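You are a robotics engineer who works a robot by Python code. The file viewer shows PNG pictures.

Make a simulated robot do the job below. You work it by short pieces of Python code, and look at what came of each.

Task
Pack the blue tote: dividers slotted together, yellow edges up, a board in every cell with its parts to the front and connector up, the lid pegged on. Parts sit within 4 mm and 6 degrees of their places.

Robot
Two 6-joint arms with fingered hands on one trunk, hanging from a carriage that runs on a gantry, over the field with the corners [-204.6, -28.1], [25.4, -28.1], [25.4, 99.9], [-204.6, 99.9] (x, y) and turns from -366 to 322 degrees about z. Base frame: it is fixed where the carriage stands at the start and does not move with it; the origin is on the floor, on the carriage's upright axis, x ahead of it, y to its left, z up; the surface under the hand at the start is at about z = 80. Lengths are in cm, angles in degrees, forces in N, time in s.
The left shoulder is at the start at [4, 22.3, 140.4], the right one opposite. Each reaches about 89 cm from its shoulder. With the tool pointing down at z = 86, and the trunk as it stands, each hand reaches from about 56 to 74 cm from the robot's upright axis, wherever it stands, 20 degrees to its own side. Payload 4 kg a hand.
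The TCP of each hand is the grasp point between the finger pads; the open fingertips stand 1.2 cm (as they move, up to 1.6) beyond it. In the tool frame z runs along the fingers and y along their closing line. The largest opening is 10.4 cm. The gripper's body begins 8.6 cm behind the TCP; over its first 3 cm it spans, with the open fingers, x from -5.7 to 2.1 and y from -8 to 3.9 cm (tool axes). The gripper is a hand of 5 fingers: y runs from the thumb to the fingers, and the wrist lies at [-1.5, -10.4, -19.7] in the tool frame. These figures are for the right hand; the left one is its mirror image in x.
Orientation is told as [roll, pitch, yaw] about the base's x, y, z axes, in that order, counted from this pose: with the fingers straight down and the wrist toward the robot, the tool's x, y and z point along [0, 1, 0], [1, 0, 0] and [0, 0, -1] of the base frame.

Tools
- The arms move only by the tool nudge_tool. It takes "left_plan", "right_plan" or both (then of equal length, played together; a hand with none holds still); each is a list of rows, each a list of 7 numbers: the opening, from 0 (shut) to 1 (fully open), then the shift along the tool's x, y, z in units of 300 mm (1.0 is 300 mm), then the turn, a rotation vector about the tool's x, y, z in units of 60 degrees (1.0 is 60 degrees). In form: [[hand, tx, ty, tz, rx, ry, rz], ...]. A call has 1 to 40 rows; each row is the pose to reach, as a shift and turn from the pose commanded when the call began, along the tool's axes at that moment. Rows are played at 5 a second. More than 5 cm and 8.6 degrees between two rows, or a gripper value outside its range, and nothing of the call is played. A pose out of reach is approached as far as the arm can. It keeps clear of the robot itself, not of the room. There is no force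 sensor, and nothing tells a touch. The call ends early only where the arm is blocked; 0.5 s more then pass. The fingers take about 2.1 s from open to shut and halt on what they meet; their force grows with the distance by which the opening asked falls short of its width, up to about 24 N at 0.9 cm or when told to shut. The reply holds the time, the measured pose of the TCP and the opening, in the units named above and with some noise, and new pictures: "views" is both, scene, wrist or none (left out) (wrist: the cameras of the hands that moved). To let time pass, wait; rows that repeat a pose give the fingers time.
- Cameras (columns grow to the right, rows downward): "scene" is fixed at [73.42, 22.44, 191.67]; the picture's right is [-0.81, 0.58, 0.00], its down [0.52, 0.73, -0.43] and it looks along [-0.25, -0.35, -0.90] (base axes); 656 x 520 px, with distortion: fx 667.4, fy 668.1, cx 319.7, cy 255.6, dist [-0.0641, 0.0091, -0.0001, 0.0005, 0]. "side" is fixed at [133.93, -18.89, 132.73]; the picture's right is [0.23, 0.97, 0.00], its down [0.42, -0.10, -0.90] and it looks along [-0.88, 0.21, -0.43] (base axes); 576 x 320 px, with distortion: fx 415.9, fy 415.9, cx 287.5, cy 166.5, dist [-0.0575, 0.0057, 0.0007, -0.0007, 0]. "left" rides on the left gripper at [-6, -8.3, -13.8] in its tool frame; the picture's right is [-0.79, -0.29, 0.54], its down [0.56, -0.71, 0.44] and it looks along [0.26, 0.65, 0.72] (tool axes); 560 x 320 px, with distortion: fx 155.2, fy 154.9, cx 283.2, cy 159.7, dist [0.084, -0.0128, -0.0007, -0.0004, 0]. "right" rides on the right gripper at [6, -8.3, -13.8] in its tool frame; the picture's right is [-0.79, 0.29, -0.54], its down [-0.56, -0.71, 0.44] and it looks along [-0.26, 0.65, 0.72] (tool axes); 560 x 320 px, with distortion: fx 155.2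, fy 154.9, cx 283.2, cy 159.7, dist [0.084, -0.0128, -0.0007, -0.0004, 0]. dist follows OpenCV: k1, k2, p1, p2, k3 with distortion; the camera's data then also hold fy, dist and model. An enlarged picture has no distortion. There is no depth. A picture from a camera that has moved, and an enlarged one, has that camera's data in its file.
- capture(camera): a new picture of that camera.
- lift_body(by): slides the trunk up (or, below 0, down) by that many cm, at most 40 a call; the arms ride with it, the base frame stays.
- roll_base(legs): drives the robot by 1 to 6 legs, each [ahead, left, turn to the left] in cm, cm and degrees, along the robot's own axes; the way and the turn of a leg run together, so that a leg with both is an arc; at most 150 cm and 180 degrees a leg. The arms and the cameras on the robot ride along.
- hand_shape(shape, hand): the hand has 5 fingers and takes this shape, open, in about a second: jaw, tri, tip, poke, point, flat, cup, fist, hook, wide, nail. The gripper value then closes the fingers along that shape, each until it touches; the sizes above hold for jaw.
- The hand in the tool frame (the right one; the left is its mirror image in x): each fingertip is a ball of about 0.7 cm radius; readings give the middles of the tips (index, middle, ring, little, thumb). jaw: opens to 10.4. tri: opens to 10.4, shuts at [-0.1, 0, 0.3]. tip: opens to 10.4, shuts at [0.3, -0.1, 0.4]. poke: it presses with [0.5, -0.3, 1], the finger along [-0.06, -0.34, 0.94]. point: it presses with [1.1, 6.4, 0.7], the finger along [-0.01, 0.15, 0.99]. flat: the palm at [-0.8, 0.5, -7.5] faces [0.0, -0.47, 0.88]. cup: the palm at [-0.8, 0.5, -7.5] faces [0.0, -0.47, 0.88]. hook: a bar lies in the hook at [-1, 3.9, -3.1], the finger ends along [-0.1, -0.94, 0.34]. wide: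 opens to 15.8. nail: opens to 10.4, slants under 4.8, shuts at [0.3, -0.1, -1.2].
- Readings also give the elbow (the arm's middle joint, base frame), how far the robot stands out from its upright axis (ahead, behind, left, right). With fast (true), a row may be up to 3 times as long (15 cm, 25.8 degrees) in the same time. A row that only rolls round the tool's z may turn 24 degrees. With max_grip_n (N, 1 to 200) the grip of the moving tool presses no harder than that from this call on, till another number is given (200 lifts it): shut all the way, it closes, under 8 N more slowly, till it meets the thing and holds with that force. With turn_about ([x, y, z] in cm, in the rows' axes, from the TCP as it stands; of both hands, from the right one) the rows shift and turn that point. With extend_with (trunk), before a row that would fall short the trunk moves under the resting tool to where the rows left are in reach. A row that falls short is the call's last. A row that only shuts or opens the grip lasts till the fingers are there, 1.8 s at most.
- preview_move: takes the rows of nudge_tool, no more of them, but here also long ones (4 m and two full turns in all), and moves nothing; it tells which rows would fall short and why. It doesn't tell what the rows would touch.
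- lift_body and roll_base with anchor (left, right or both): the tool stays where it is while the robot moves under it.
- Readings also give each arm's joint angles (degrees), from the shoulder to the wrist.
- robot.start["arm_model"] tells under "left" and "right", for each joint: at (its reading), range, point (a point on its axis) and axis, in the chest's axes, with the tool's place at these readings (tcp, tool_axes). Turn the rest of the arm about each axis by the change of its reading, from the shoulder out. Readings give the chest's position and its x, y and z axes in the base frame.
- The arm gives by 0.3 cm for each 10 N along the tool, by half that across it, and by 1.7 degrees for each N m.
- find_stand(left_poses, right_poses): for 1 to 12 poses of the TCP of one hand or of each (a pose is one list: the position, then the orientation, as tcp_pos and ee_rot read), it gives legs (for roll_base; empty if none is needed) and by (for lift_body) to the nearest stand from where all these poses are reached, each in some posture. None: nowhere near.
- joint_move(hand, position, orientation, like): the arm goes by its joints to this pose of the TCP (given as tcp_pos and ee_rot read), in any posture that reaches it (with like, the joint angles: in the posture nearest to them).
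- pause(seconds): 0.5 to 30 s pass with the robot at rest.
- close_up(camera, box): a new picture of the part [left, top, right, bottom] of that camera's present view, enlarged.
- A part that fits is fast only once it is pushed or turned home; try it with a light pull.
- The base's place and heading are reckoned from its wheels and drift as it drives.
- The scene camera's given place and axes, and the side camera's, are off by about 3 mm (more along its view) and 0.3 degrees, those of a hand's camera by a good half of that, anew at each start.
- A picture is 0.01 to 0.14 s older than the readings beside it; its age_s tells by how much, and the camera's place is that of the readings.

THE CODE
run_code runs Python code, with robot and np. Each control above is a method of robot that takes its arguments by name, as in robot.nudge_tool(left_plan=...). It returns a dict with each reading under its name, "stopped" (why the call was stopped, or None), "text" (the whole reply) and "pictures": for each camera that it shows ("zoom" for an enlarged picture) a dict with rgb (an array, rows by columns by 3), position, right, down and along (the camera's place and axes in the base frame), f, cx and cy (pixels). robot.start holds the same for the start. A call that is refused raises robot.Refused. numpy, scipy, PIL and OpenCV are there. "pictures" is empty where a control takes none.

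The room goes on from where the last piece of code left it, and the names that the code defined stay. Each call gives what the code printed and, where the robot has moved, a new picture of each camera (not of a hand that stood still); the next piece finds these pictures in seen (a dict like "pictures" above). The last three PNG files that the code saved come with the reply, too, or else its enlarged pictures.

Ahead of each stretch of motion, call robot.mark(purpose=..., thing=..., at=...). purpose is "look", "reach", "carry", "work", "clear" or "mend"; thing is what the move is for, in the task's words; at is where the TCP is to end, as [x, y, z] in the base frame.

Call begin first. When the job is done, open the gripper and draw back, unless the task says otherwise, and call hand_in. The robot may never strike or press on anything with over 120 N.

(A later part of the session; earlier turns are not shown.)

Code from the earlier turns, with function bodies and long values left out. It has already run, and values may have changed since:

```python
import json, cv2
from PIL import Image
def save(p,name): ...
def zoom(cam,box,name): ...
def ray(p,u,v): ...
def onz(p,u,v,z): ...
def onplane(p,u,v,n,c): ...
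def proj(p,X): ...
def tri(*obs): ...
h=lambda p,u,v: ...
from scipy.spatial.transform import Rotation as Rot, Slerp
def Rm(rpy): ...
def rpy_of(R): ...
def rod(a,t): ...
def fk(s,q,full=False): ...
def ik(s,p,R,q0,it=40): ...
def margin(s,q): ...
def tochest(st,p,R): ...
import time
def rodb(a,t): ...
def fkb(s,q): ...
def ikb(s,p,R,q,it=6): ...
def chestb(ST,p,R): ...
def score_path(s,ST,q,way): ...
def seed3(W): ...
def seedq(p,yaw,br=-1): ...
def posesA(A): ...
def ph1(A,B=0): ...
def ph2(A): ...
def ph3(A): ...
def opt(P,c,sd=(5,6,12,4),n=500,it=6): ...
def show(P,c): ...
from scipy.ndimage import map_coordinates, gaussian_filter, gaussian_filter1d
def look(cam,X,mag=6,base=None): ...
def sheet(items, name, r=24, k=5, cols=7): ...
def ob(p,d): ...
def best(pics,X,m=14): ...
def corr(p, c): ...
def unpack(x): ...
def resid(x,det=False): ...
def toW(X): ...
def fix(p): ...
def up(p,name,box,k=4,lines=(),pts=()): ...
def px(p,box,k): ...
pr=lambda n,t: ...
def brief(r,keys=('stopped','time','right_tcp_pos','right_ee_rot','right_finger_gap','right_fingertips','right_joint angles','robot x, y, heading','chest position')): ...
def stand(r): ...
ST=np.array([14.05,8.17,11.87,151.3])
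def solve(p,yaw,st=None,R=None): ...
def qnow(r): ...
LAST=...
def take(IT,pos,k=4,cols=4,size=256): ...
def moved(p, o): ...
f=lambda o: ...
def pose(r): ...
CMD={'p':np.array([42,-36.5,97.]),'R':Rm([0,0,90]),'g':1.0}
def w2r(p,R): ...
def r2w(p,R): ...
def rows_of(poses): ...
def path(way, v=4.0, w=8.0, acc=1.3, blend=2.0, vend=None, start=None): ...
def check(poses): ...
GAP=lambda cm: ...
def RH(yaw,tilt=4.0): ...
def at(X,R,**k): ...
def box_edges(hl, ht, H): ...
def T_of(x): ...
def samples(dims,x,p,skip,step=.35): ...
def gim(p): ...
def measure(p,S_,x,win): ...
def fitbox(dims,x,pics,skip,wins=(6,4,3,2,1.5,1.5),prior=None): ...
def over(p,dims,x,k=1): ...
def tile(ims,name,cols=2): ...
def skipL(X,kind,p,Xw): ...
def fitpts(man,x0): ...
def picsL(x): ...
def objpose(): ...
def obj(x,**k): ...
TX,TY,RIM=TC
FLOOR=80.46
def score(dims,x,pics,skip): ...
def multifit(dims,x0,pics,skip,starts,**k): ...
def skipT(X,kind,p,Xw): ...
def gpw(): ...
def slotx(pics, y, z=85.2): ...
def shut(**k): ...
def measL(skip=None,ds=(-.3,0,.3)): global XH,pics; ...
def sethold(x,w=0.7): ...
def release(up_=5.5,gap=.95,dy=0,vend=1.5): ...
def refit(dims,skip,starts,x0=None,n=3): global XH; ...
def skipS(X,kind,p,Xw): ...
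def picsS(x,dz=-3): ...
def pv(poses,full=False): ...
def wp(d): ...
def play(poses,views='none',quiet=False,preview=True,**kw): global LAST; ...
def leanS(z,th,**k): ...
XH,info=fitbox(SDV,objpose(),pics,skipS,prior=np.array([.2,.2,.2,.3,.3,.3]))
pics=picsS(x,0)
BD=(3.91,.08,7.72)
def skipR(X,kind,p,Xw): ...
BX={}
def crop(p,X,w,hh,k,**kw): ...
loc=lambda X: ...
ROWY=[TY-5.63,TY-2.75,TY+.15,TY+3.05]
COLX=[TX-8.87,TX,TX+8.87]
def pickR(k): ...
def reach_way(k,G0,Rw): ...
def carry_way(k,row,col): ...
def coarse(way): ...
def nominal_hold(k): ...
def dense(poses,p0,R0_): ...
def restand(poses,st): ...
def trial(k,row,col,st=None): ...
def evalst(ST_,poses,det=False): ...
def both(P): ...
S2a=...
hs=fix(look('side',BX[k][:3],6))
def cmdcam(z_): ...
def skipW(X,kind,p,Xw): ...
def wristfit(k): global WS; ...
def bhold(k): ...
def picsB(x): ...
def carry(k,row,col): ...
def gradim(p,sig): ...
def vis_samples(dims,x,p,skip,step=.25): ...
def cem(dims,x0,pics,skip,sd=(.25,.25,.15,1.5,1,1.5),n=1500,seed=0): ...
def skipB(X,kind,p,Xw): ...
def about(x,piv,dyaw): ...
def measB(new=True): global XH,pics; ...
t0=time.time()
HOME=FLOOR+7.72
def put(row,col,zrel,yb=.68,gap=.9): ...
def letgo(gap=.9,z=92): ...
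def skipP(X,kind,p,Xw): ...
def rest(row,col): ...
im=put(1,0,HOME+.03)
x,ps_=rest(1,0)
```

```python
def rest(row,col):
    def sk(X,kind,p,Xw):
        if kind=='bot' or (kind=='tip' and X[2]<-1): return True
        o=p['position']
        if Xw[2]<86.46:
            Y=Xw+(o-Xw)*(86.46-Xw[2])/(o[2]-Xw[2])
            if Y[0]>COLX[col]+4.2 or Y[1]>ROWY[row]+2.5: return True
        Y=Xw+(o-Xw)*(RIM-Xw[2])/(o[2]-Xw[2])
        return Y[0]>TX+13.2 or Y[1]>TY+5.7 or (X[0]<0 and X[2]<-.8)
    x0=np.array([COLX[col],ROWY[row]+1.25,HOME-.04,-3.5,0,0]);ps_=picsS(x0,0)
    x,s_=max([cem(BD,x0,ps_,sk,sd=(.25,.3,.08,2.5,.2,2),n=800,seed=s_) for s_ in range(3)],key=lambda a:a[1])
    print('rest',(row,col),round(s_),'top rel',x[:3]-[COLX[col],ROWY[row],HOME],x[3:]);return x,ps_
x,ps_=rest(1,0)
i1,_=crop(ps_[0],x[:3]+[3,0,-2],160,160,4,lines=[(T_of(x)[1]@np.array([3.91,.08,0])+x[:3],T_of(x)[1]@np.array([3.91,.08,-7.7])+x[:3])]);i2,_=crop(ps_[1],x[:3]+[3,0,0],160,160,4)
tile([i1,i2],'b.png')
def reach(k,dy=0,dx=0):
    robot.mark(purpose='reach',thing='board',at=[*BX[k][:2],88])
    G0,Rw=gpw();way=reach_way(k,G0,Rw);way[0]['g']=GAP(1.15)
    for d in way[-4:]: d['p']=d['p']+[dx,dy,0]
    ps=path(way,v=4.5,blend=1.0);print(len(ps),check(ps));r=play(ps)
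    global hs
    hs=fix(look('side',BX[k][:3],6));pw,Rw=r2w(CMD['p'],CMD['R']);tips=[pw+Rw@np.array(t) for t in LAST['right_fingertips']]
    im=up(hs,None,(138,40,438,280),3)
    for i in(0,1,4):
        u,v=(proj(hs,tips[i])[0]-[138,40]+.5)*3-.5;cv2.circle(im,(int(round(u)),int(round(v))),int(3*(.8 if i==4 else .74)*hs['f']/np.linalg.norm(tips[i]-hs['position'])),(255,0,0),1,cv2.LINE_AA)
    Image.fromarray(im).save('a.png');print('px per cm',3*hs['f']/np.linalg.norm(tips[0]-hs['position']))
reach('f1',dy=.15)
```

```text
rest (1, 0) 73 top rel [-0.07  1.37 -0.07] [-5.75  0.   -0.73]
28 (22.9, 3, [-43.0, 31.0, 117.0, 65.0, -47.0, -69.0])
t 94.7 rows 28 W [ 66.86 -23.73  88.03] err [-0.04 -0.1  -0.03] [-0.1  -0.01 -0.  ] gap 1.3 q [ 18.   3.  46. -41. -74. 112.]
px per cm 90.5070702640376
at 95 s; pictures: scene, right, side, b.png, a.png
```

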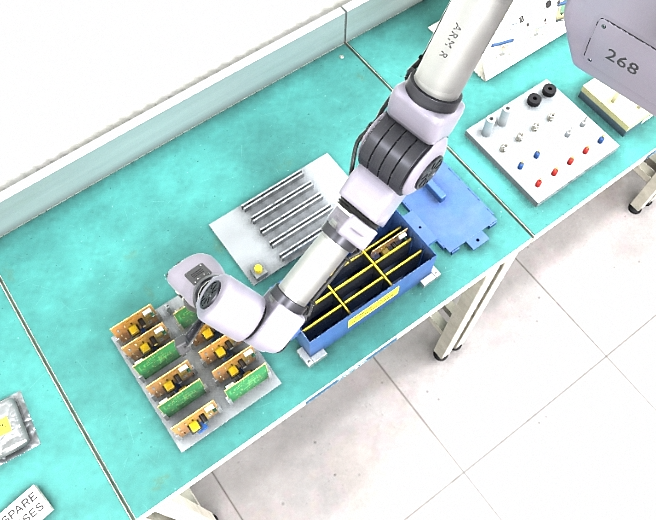

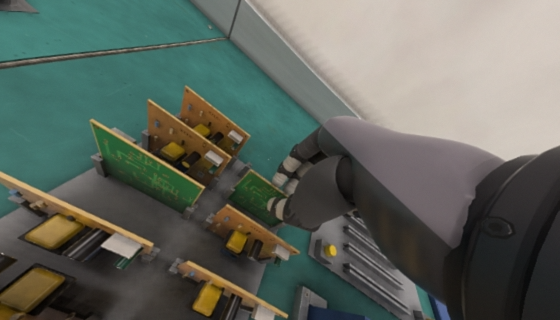

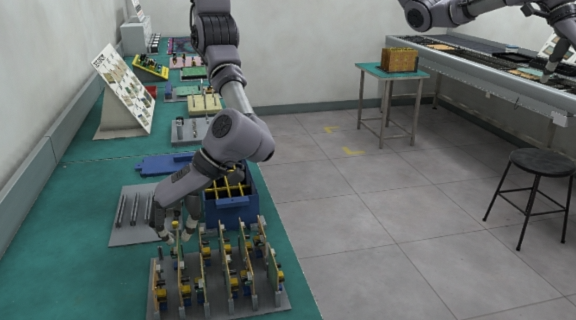

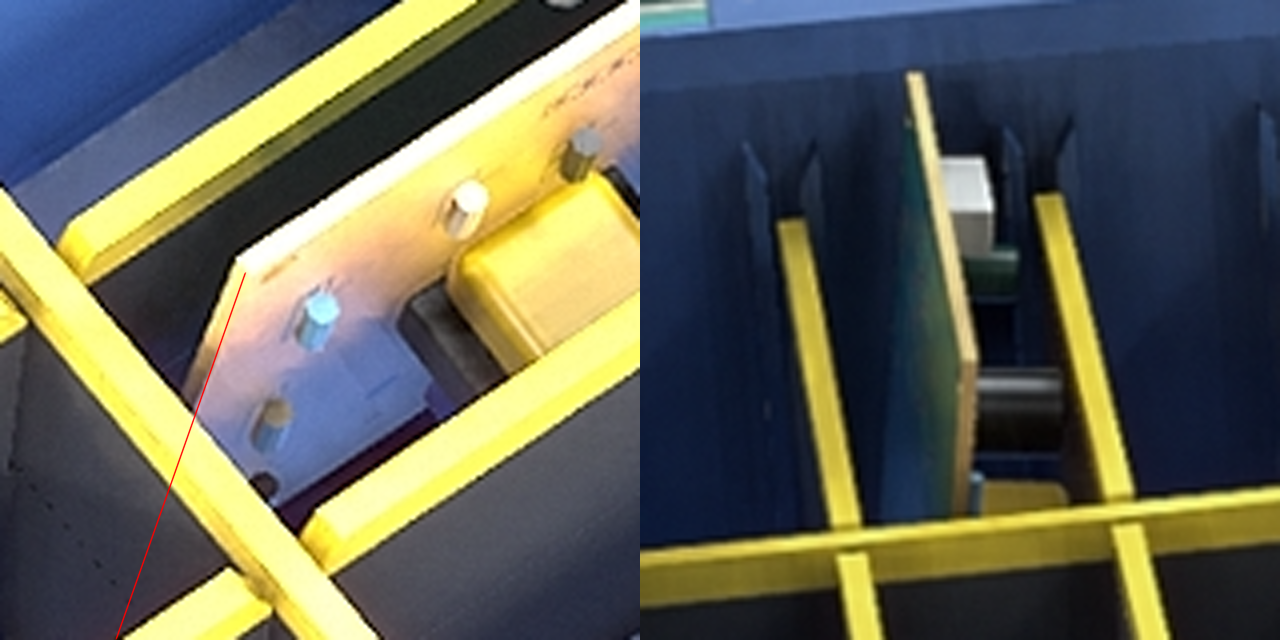

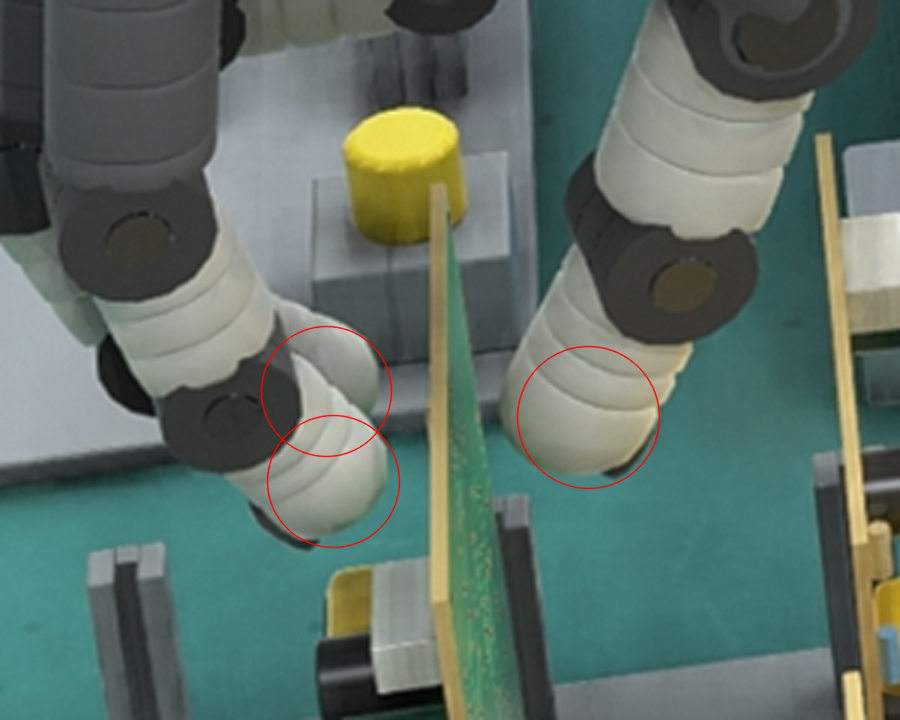

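```python
i1,f1_=crop(ps_[0],x[:3]+[3,0,-2],160,160,4)
for uv in [(285,497),(350,456),(425,409)]: print(onz(*f1_(*uv),FLOOR)-[COLX[0],ROWY[1],0])
for uv in [(260,265),(450,146),(600,52)]: print('top front',onz(*f1_(*uv),HOME-.03)-[COLX[0],ROWY[1],0])
i1,f1_=crop(ps_[0],x[:3]+[1.5,0,-4],110,100,10);Image.fromarray(i1).save('b.png')
```

```text
[ 2.06  0.45 80.46]
[ 1.44  0.46 80.46]
[ 0.73  0.49 80.46]
top front [ 3.73  1.43 88.15]
top front [ 2.03  1.48 88.15]
top front [ 0.68  1.52 88.15]
at 95 s; pictures: b.png
```

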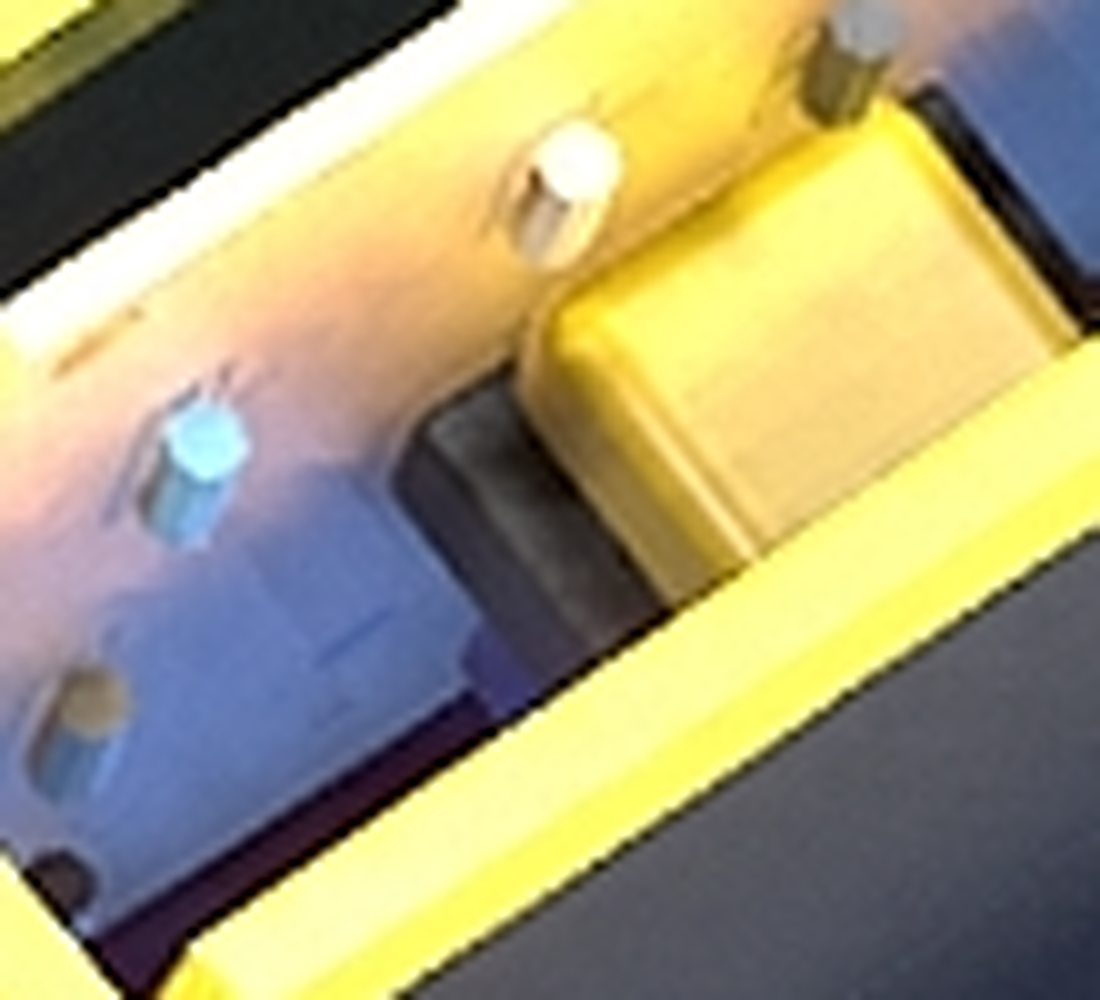

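```python
pn=fix(look('scene',x[:3],6));i2,f2_=crop(pn,x[:3]+[1.5,0,-4],110,100,6);i1,f1_=crop(ps_[0],x[:3]+[1.5,0,-4],110,100,6);tile([i1,i2],'b.png')
print(f1_(0,0)[1:],f2_(0,0)[1:],pn['cx'],ps_[0]['cx'])
Image.fromarray(cv2.resize(im[100:300,180:400],None,fx=4,fy=4,interpolation=cv2.INTER_CUBIC)).save('c.png')
```

```text
(233.58333333333334, 288.5833333333333) (227.58333333333334, 284.5833333333333) -84.4 -80.2
at 95 s; pictures: b.png, c.png
```

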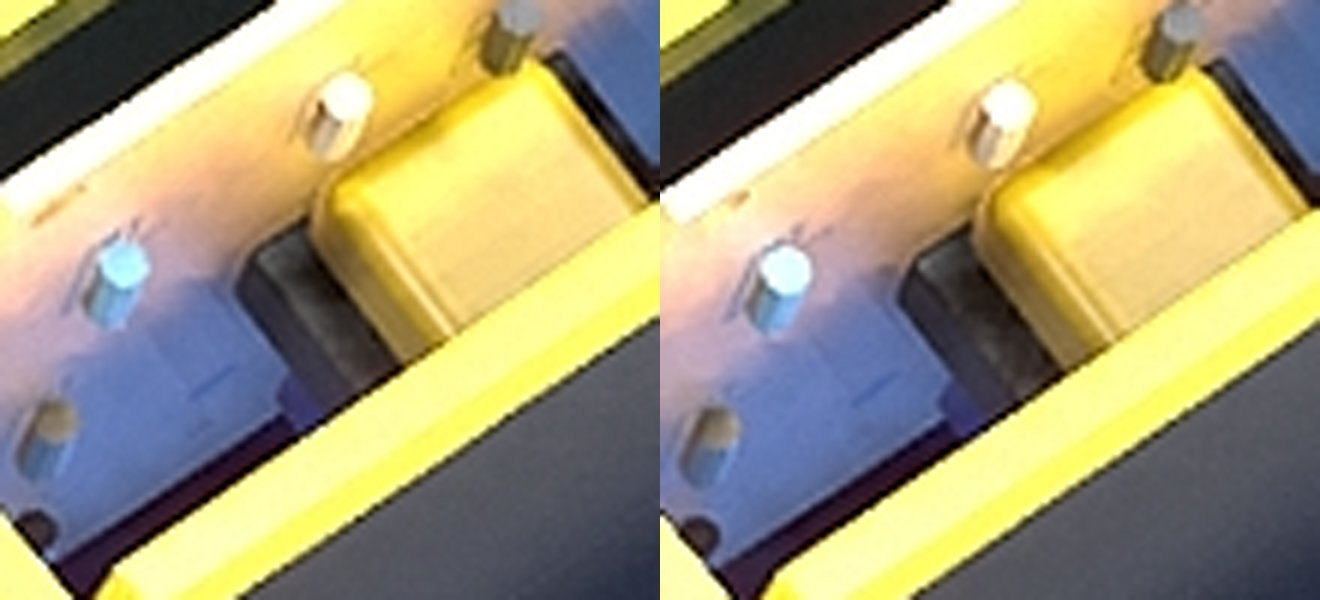

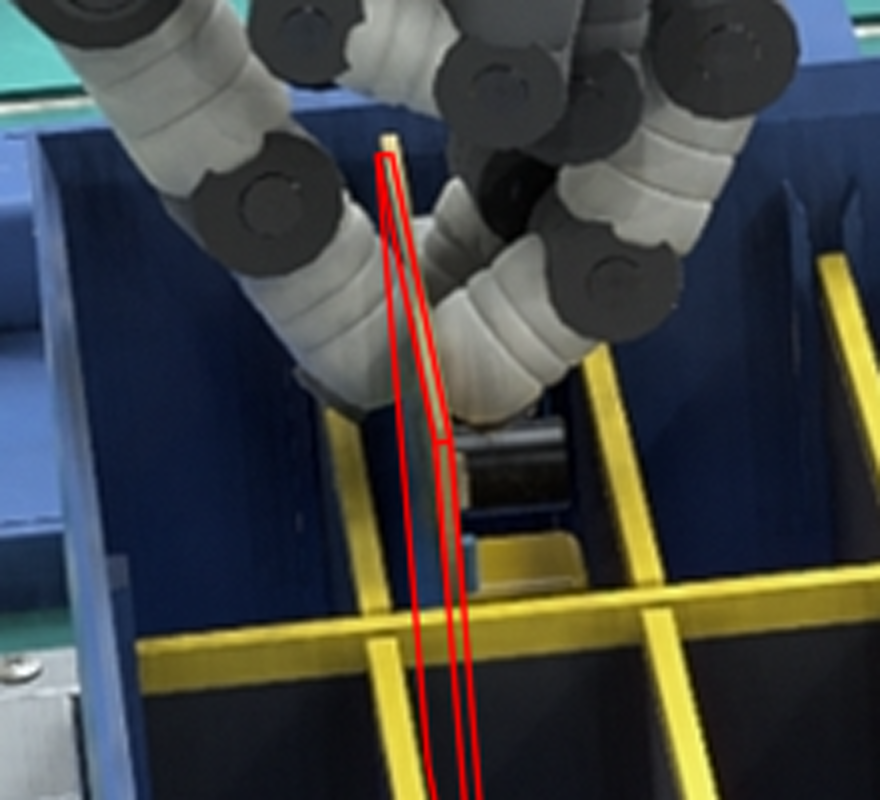

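```python
def grab(dy=0.0,**k):
    ps=[(CMD['p']+[0,dy,0],CMD['R'],GAP(.8))] if dy else []
    r=play(ps+[(CMD['p']+[0,dy,0],CMD['R'],0.0)],**k);print(r['right_fingertips'])
grab();carry('f1',1,1)
show([[33.1,ROWY[r_]+.7,z,93.8] for r_ in range(4) for z in(87.7,96.5)],S2a)
for dz in(0,-2,-3): show([[66.9,-19.57,87.7,93.8],[33.1,ROWY[0]+.7,97.1,93.8],[33.1,ROWY[3]+.7,97.1,93.8]],ST+[0,0,0,dz])
```

```text
t 95.8 rows 1 W [ 66.84 -23.73  88.04] err [-0.06 -0.1  -0.02] [-0.1  -0.01 -0.  ] gap 0.02 q [ 18.   3.  46. -41. -74. 112.]
[[0.54, 0.55, 0.38], [-1.01, 0.47, 0.39], [-2.54, -0.72, -5.75], [-4.15, -0.91, -6.31], [-0.04, -0.73, 0.3]]
29 (24.7, 23, [-34.0, 38.0, 119.0, 62.0, -50.0, -51.0])
t 102.3 rows 29 W [ 42.07 -14.27  96.55] err [ 0.09  0.12 -0.1 ] [ 0.1   0.01 -0.29] gap 0.02 q [-31.  36. 118.  71. -68. -76.]
[[0.55, 0.59, 0.31], [-1.01, 0.47, 0.39], [-2.7, -0.4, -6.57], [-4.35, -0.69, -7.03], [0.04, -0.58, 0.21]]
148 [ 41.8  -14.59  96.77  -1.44   0.74  -3.16] [-0.18 -0.18 -0.18 -1.44  0.74 -3.16]
143 [ 41.8  -14.61  96.77  -1.39   0.77  -2.98] [-0.18 -0.2  -0.18 -1.39  0.77 -2.98]
141 [ 41.82 -14.58  96.79  -1.32   0.9   -3.6 ] [-0.17 -0.17 -0.16 -1.32  0.9  -3.6 ]
[33.1, np.float64(-17.117405140836954), 87.7, 93.8] [10.] [[-56.  12. 115.  59. -41. -85.]]
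[33.1, np.float64(-17.117405140836954), 96.5, 93.8] [-1.] [[-67.  17. 133.  51. -42. -72.]]
[33.1, np.float64(-14.237405140836955), 87.7, 93.8] [12.] [[-54.   7. 116.  53. -45. -84.]]
[33.1, np.float64(-14.237405140836955), 96.5, 93.8] [3.] [[-63.   8. 134.  47. -49. -73.]]
[33.1, np.float64(-11.337405140836955), 87.7, 93.8] [15.] [[-51.   1. 116.  48. -49. -83.]]
[33.1, np.float64(-11.337405140836955), 96.5, 93.8] [6.] [[-60.  -0. 134.  42. -56. -75.]]
[33.1, np.float64(-8.437405140836955), 87.7, 93.8] [8.] [[-49.  -5. 115.  43. -52. -83.]]
[33.1, np.float64(-8.437405140836955), 96.5, 93.8] [2.] [[-56.  -8. 134.  37. -62. -77.]]
[66.9, -19.57, 87.7, 93.8] [-99.] [[  40.   22.   16.   60.  -78. -122.]]
[33.1, np.float64(-17.117405140836954), 97.1, 93.8] [14.] [[-52.  48. 126.  75. -49. -78.]]
[33.1, np.float64(-8.437405140836955), 97.1, 93.8] [14.] [[-43.  18. 130.  54. -74. -77.]]
[66.9, -19.57, 87.7, 93.8] [15.] [[  29.   23.   39.   63.  -83. -110.]]
[33.1, np.float64(-17.117405140836954), 97.1, 93.8] [10.] [[-56.  55. 130.  76. -43. -74.]]
[33.1, np.float64(-8.437405140836955), 97.1, 93.8] [10.] [[-44.  21. 134.  55. -74. -74.]]
[66.9, -19.57, 87.7, 93.8] [18.] [[  26.   24.   45.   63.  -85. -107.]]
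[33.1, np.float64(-17.117405140836954), 97.1, 93.8] [8.] [[-58.  60. 132.  76. -39. -72.]]
[33.1, np.float64(-8.437405140836955), 97.1, 93.8] [8.] [[-44.  22. 136.  55. -74. -72.]]
at 102 s; pictures: scene, right, side, a.png
```

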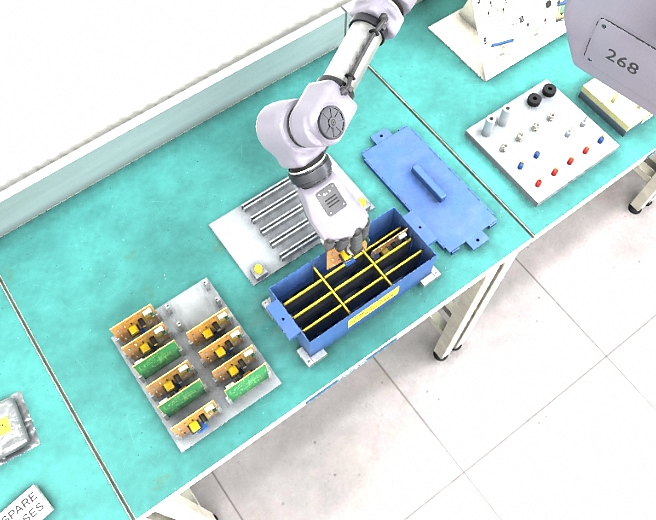

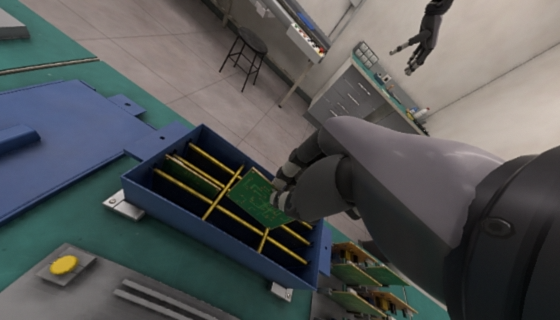

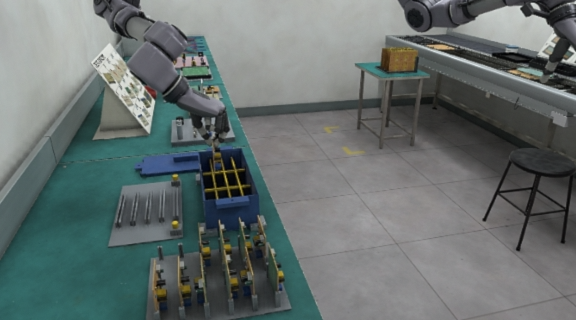

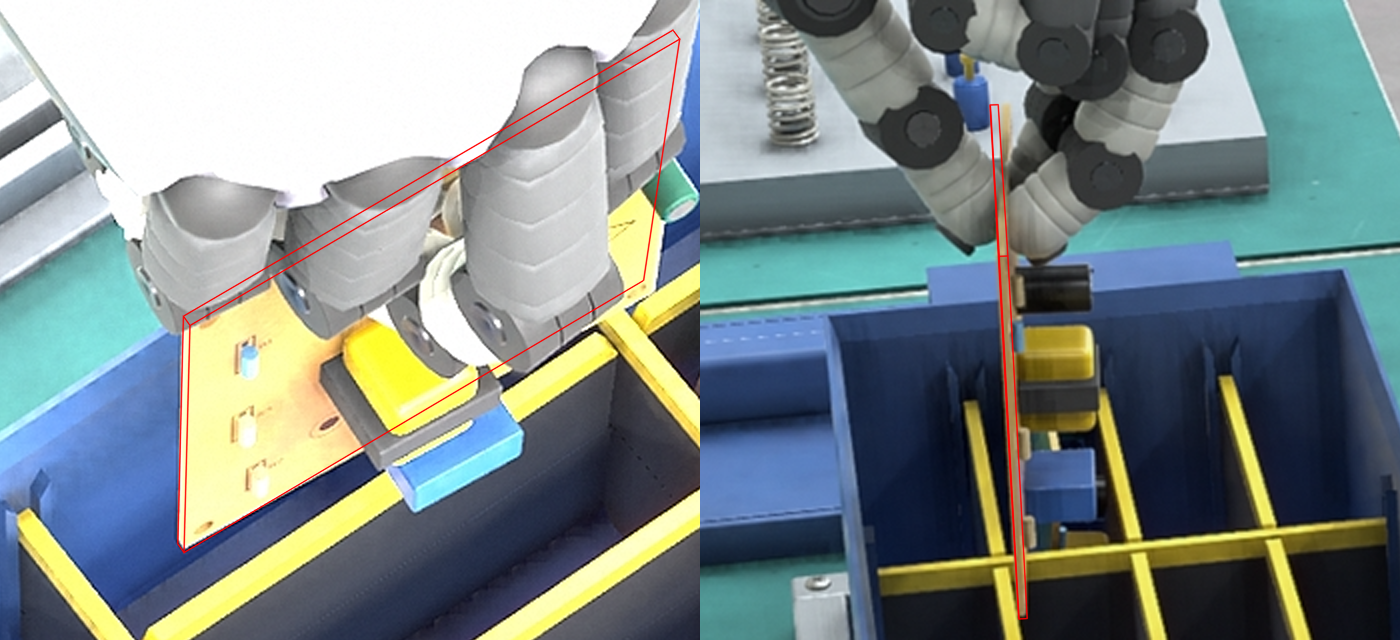

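```python
def skipB(X,kind,p,Xw):
    if kind=='top' and (X[0]<2 if p['cam']=='scene' else -1.8<X[0]<1.8): return True
    if kind in('end','tip') and X[0]<0 and p['cam']=='scene' and X[2]>-4.5: return True
    if kind=='bot' and -2.8<X[0]<1.0 and p['cam']=='scene': return True
    if Xw[2]<RIM:
        o=p['position'];Y=Xw+(o-Xw)*(RIM-Xw[2])/(o[2]-Xw[2])
        return Y[0]>TX+13.1 or Y[1]>TY+5.6 or Xw[2]<86.5
    return False
def measB(new=True):
    global pics,XH
    if new: pics=picsB(objpose())
    x,s0=max([cem(BD,objpose(),pics,skipB,sd=(.25,.25,.15,1.5,.7,2.5),n=800,seed=s_) for s_ in range(2)],key=lambda a:a[1])
    res=[]
    for yw in np.arange(-7.5,5.1,1.0):
        x0=about(x,np.array([3.9,0,0]),yw-x[5]);x0[4]=objpose()[4];res.append(cem(BD,x0,pics,skipB,sd=(.08,.06,.08,.6,.6,.8),n=300))
    res.sort(key=lambda a:-a[1])
    for x,s_ in res[:3]: print(round(s_),x,x-objpose())
    XH=res[0][0];tile([over(p,BD,XH,2)[c0:c1,250:950] for p,(c0,c1) in zip(pics,[(200,840),(0,640)])],'a.png',2)
measB(False)
```

```text
147 [ 41.8  -14.59  96.77  -1.44   0.7   -3.24] [-0.18 -0.18 -0.18 -1.44  0.7  -3.24]
144 [ 41.81 -14.61  96.78  -1.39   0.81  -3.01] [-0.17 -0.2  -0.17 -1.39  0.81 -3.01]
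141 [ 41.8  -14.48  96.78  -1.4    0.66  -4.89] [-0.18 -0.08 -0.17 -1.4   0.66 -4.89]
at 102 s; pictures: a.png
```

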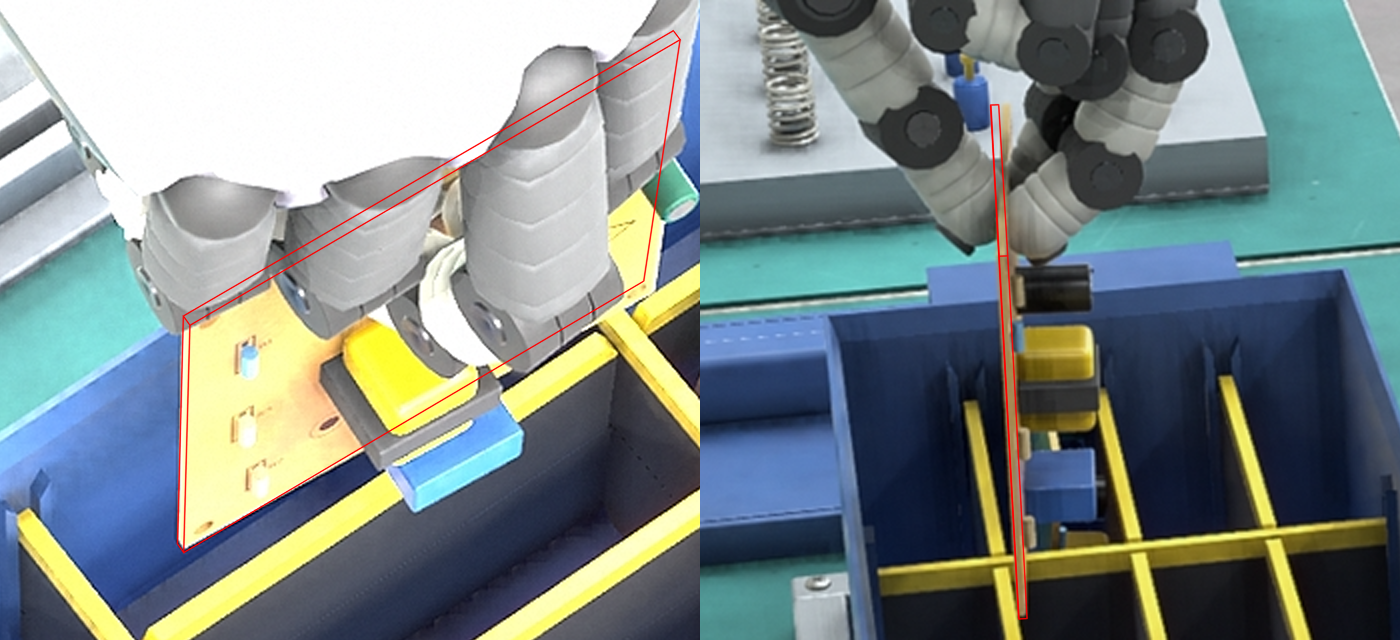

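```python
def cem(dims,x0,pics,skip,sd=(.25,.25,.15,1.5,1,1.5),n=1500,seed=0,tan=True):
    rg_=np.random.default_rng(seed);x0=np.array(x0,float);sd0=np.array(sd);S_=[vis_samples(dims,x0,p,skip) for p in pics]
    XT=np.array([[x_,0,0] for x_ in np.arange(-3.85,3.9,.15) if abs(x_)>1.7]+[[3.91,0,-z_] for z_ in np.arange(.1,1.6,.2)])
    def sc(Y,sig):
        Rs=Rot.from_rotvec(np.radians(Y[:,3:])).as_matrix();tot=np.zeros(len(Y))
        pr_=lambda p,X:proj(p,(np.einsum('nij,mj->nmi',Rs,X)+Y[:,None,:3]).reshape(-1,3)).reshape(len(Y),-1,2).astype(np.float32)
        for p,(X,Dv,w_) in zip(pics,S_):
            a=pr_(p,X)
            t,R=T_of(x0);tg=proj(p,(X+.1*Dv)@R.T+t)-proj(p,X@R.T+t);tg/=np.linalg.norm(tg,axis=1,keepdims=True)
            gx,gy=[cv2.remap(g_,a[...,0],a[...,1],cv2.INTER_LINEAR) for g_ in gradim(p,sig)]
            gn=np.linalg.norm(-gx*tg[None,:,1,None]+gy*tg[None,:,0,None],axis=2);gt=np.linalg.norm(gx*tg[None,:,0,None]+gy*tg[None,:,1,None],axis=2)
            tot+=(np.tanh(np.maximum(gn-1.5*gt,0)/(30 if p['cam']=='scene' else 15))*w_).sum(1)
            if tan and p['cam']=='side':
                key='tan%.1f'%sig
                if key not in p: im=np.asarray(p['rgb'],np.float32);p[key]=cv2.GaussianBlur(np.clip((im[...,0]-im[...,2])/45,0,1),(0,0),sig*.7)
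                a=pr_(p,XT);tot+=1.5*cv2.remap(p[key],a[...,0],a[...,1],cv2.INTER_LINEAR).sum(1)
        return tot-.5*(((Y-x0)/sd0)**2).sum(1)
    Y=x0+rg_.normal(size=(n*3,6))*sd0
    for it,sig in enumerate([2.5,2.5,2,2,1.5,1.5,1,1,1,.8,.8,.8]):
        s_=sc(Y,sig);E=Y[np.argsort(-s_)[:60]];bs=s_.max()
        Y=np.r_[E,E[rg_.integers(0,60,n)]+rg_.normal(size=(n,6))*sd0*.4*.78**it]
    return E[0],bs
measB(False)
```

```text
194 [ 41.81 -14.48  96.77  -1.78   1.17  -4.77] [-0.17 -0.07 -0.18 -1.78  1.17 -4.77]
194 [ 41.83 -14.47  96.81  -1.38   0.86  -5.11] [-0.15 -0.07 -0.14 -1.38  0.86 -5.11]
194 [ 41.79 -14.48  96.76  -1.78   0.92  -4.77] [-0.19 -0.07 -0.19 -1.78  0.92 -4.77]
at 102 s; pictures: a.png
```

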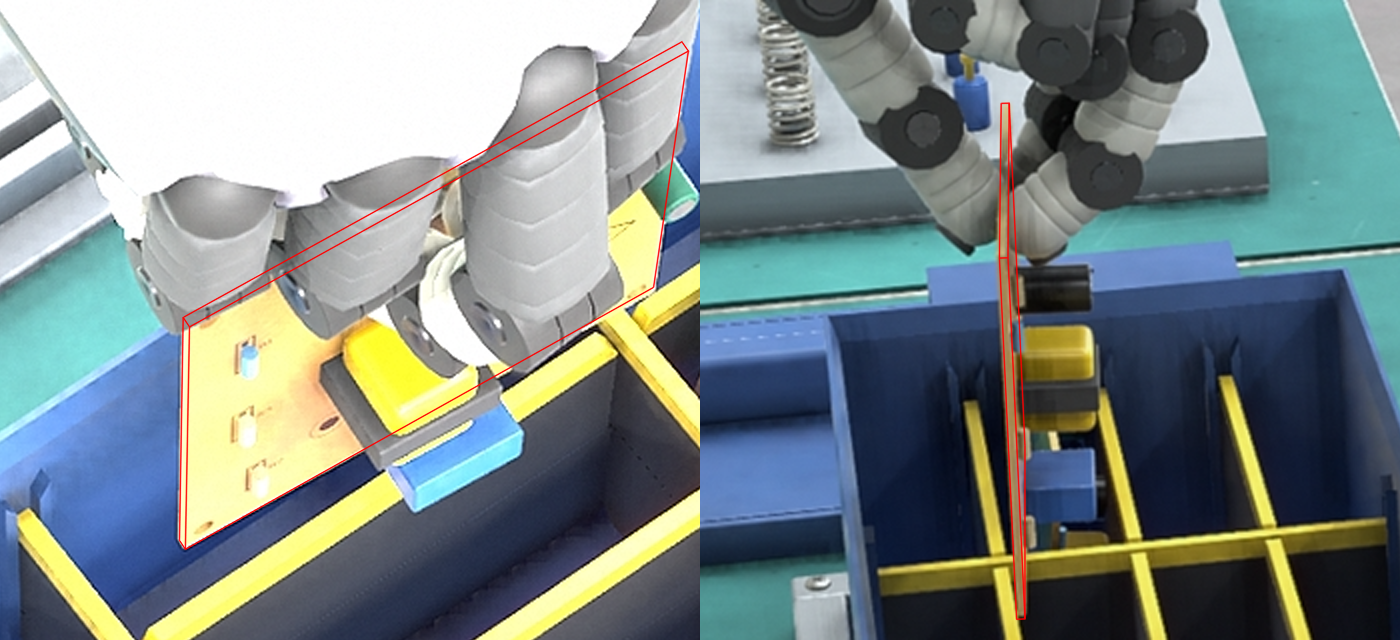

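```python
XH=np.array([41.82,-14.475,96.79,-1.55,.95,-4.95])
def bpose(row,col,z,yb,th): return [COLX[col],ROWY[row]+yb+.08-7.72*np.sin(np.radians(th)),z,th,0,0]
def lower(row,col,z,yb,th):
    sethold(XH);zs_=max(z+.65,89.3)
    ps=path([obj(bpose(row,col,96.3,.47,0),v=.8),obj(bpose(row,col,zs_,.5,0)),obj(bpose(row,col,z,yb,th),v=.5)],v=1.6,w=4,blend=.2);r=play(ps)
def incell(row,col,x0):
    def sk(X,kind,p,Xw):
        if kind=='top' and (X[0]<2 if p['cam']=='scene' else -1.8<X[0]<1.8): return True
        if p['cam']=='scene' and X[0]<1.0: return True
        o=p['position']
        if Xw[2]<86.46:
            Y=Xw+(o-Xw)*(86.46-Xw[2])/(o[2]-Xw[2])
            if Y[0]>COLX[col]+4.25 or Y[1]>ROWY[row]+2.5 or (p['cam']=='side' and X[0]<3): return True
        Y=Xw+(o-Xw)*(RIM-Xw[2])/(o[2]-Xw[2])
        return Xw[2]<RIM and (Y[0]>TX+13.2 or Y[1]>TY+5.7)
    ps_=picsS(x0,-1);x,s_=max([cem(BD,x0,ps_,sk,sd=(.15,.15,.12,1.2,.5,1.5),n=600,seed=s_) for s_ in range(3)],key=lambda a:a[1])
    print('held',x-x0,'yb',(T_of(x)[1]@[0,-.08,-7.72]+x[:3])[1]-ROWY[row]);return x,ps_
lower(1,1,90.0,.92,2.5);x,ps_=incell(1,1,objpose())
tile([over(p,BD,x,2)[c0:c1,250:950] for p,(c0,c1) in zip(ps_,[(200,840),(0,640)])],'a.png',2)
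```

```text
t 104.4 rows 9 W [ 42.17 -14.27  89.79] err [-0.02 -0.2  -0.02] [-0.19 -0.12 -0.01] gap 0.02 q [-24.  27. 101.  73. -74. -95.]
held [ 0.05 -0.1  -0.03 -0.26 -0.06 -0.47] yb 0.7831081725801781
at 104 s; pictures: scene, right, side, a.png
```

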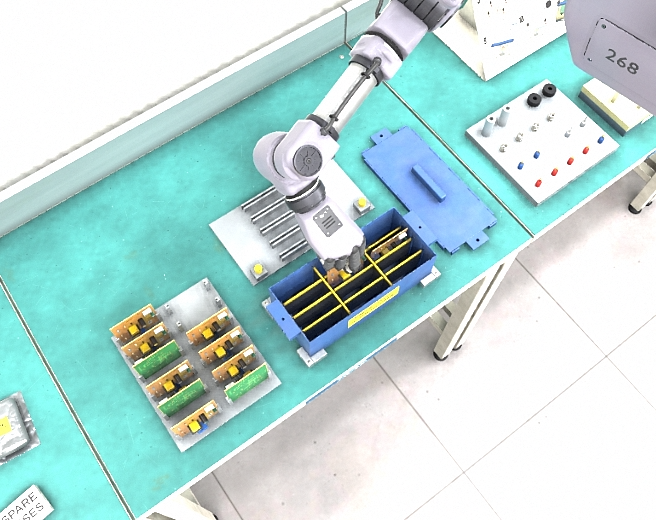

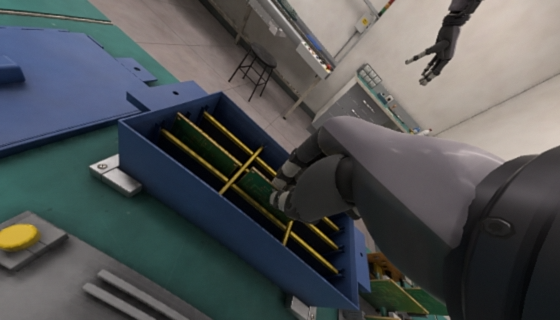

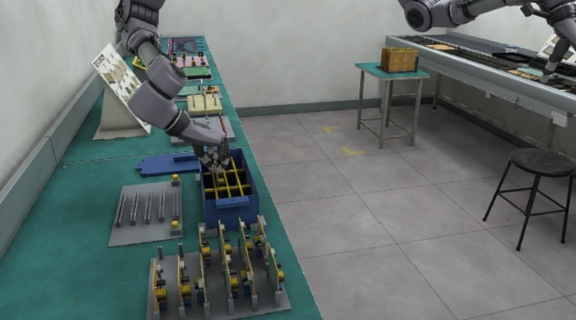

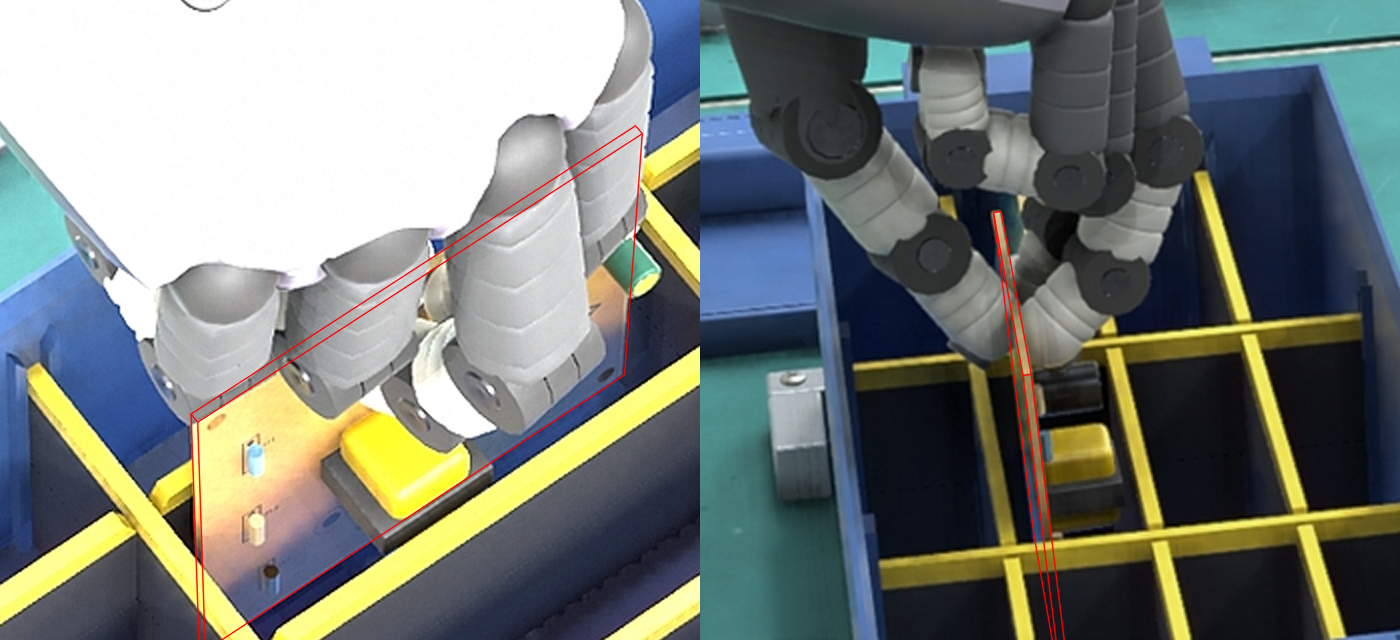

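```python
def drop(dy=0,gap=2.6,z=91.8):
    if dy: play([(CMD['p']+[0,dy,0],CMD['R'],0.0)])
    G0,Rw=gpw();robot.mark(purpose='clear',thing='board',at=[*G0[:2],z])
    r=play([(CMD['p'],CMD['R'],GAP(gap))])
def floorline(row,col,ps_,x):
    # bottom edge of the parts side, seen from above: first strong edge across the floor plane
    p=ps_[0];xs_=np.arange(1.7,2.6,.05)+x[0];ys_=np.arange(-.1,1.5,.01)+ROWY[row]
    P_=np.array([[a,b,FLOOR] for b in ys_ for a in xs_]);uv=proj(p,P_);im=np.asarray(p['rgb'],float)
    pf=np.stack([map_coordinates(im[...,c],[uv[:,1],uv[:,0]],order=1).reshape(len(ys_),-1).mean(1) for c in range(3)],1)
    g_=gaussian_filter1d(np.gradient(pf[:,2]),2);j=np.argmin(g_);return round(float(ys_[j]-ROWY[row]-.16),2),round(float(g_[j]),2)
drop(.15)
x,ps_=rest(1,1);print(floorline(1,1,ps_,x))
i1,f1_=crop(ps_[0],x[:3]+[1.5,0,-3],200,160,4);tile([i1,over(ps_[1],BD,x,2)[:,250:950]],'a.png')
```

```text
t 104.9 rows 1 W [ 42.16 -13.97  89.65] err [-0.03 -0.05 -0.16] [-0.29 -0.14 -0.01] gap 0.02 q [-24.  27. 101.  72. -74. -95.]
t 106.5 rows 1 W [ 42.14 -13.95  89.66] err [-0.05 -0.03 -0.15] [-0.29 -0.14 -0.01] gap 2.75 q [-24.  27. 101.  72. -74. -95.]
rest (1, 1) 115 top rel [ 0.09  1.59 -0.13] [-10.43   0.01  -0.09]
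(1.01, -13.03)
at 106 s; pictures: scene, right, side, a.png
```

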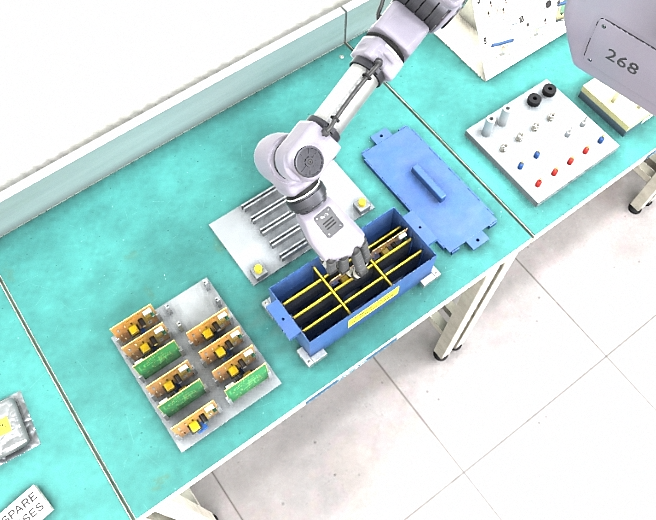

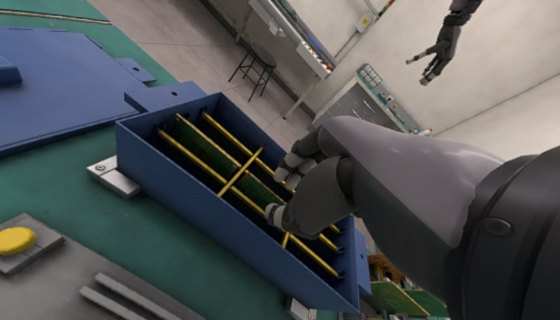

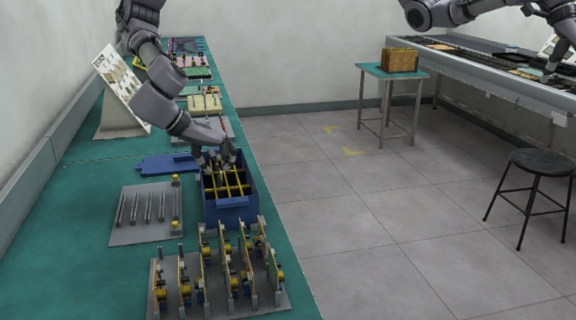

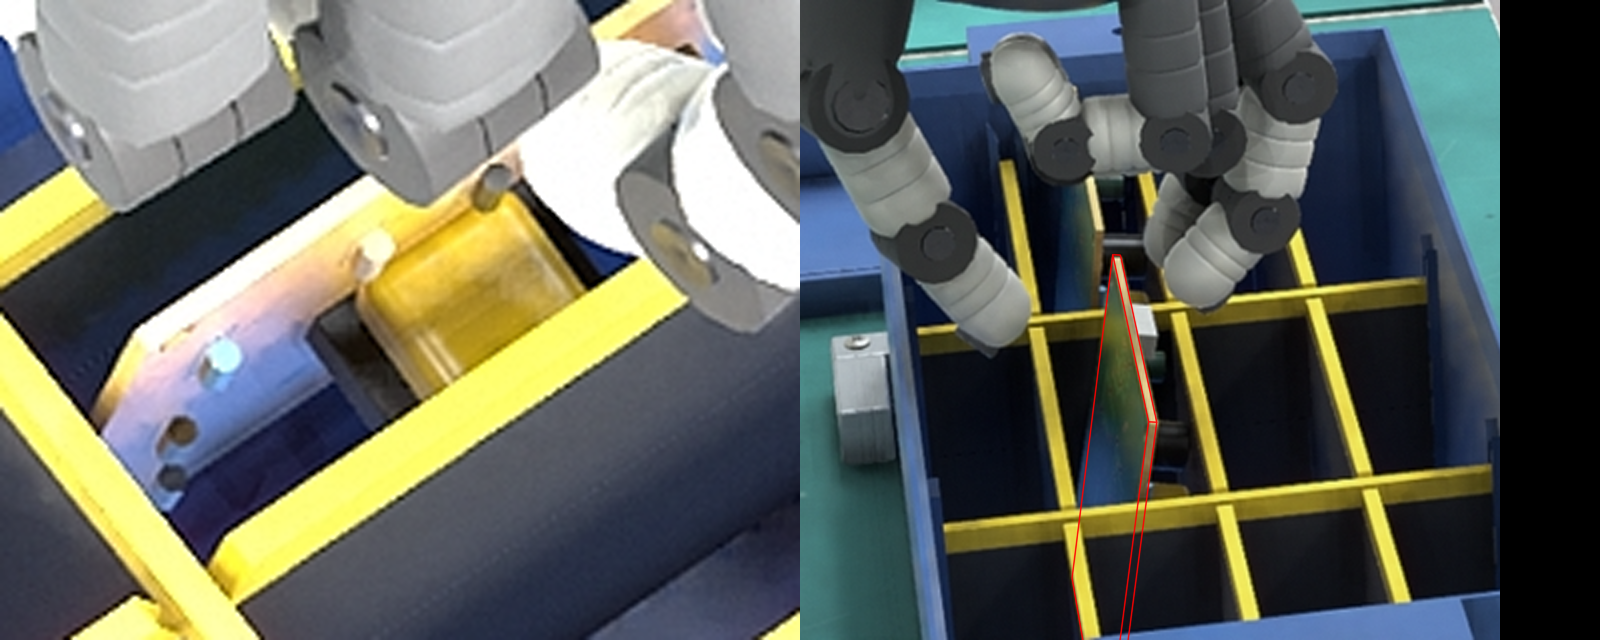

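```python
def regrip(row,col,xb,via=None):
    robot.mark(purpose='mend',thing='board',at=[COLX[col],ROWY[row]+.75,87.9])
    R=RH(95.5,5.2);X=np.array([xb,ROWY[row]+.78,87.58])
    way=(via or [])+[at(X+[0,0,1.5],R,g=GAP(2.4)),at(X,R,v=.9)]
    ps=path(way,v=3,w=6,blend=.5);r=play(ps);r=shut();print(r['right_fingertips'])
    r=play(path([at(X+[0,0,.35],R)],v=.4))
    sethold([xb,X[1],HOME+.35,0,0,0],w=0)
    global XH
    XH,ps_=incell(row,col,objpose());showc(ps_,XH)
def showc(ps_,x): tile([over(p,BD,x,2)[c0:c1,250:950] for p,(c0,c1) in zip(ps_,[(200,840),(0,640)])],'a.png',2)
regrip(1,1,42.07)
```

```text
t 107.5 rows 4 W [ 42.02 -14.16  87.85] err [-0.05 -0.02 -0.08] [-0.  -0.   0.2] gap 2.53 q [-23.  24.  99.  66. -73. -93.]
t 109.4 rows 1 W [ 41.99 -14.21  87.81] err [-0.08 -0.07 -0.12] [-0.  -0.   0.2] gap 0.02 q [-23.  24.  99.  66. -73. -93.]
[[0.56, 0.68, 0.47], [-0.95, 0.44, 0.41], [-2.59, -0.7, -5.92], [-4.19, -0.96, -6.55], [-0.04, -0.6, 0.29]]
t 110.1 rows 1 W [ 42.14 -14.06  88.14] err [ 0.07  0.08 -0.14] [ 0.01 -0.1   0.19] gap 0.02 q [-23.  24. 100.  66. -73. -92.]
held [ 0.09 -0.1  -0.04 -1.81 -0.03 -4.39] yb 0.35713974679274507
at 110 s; pictures: scene, right, side, a.png
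```

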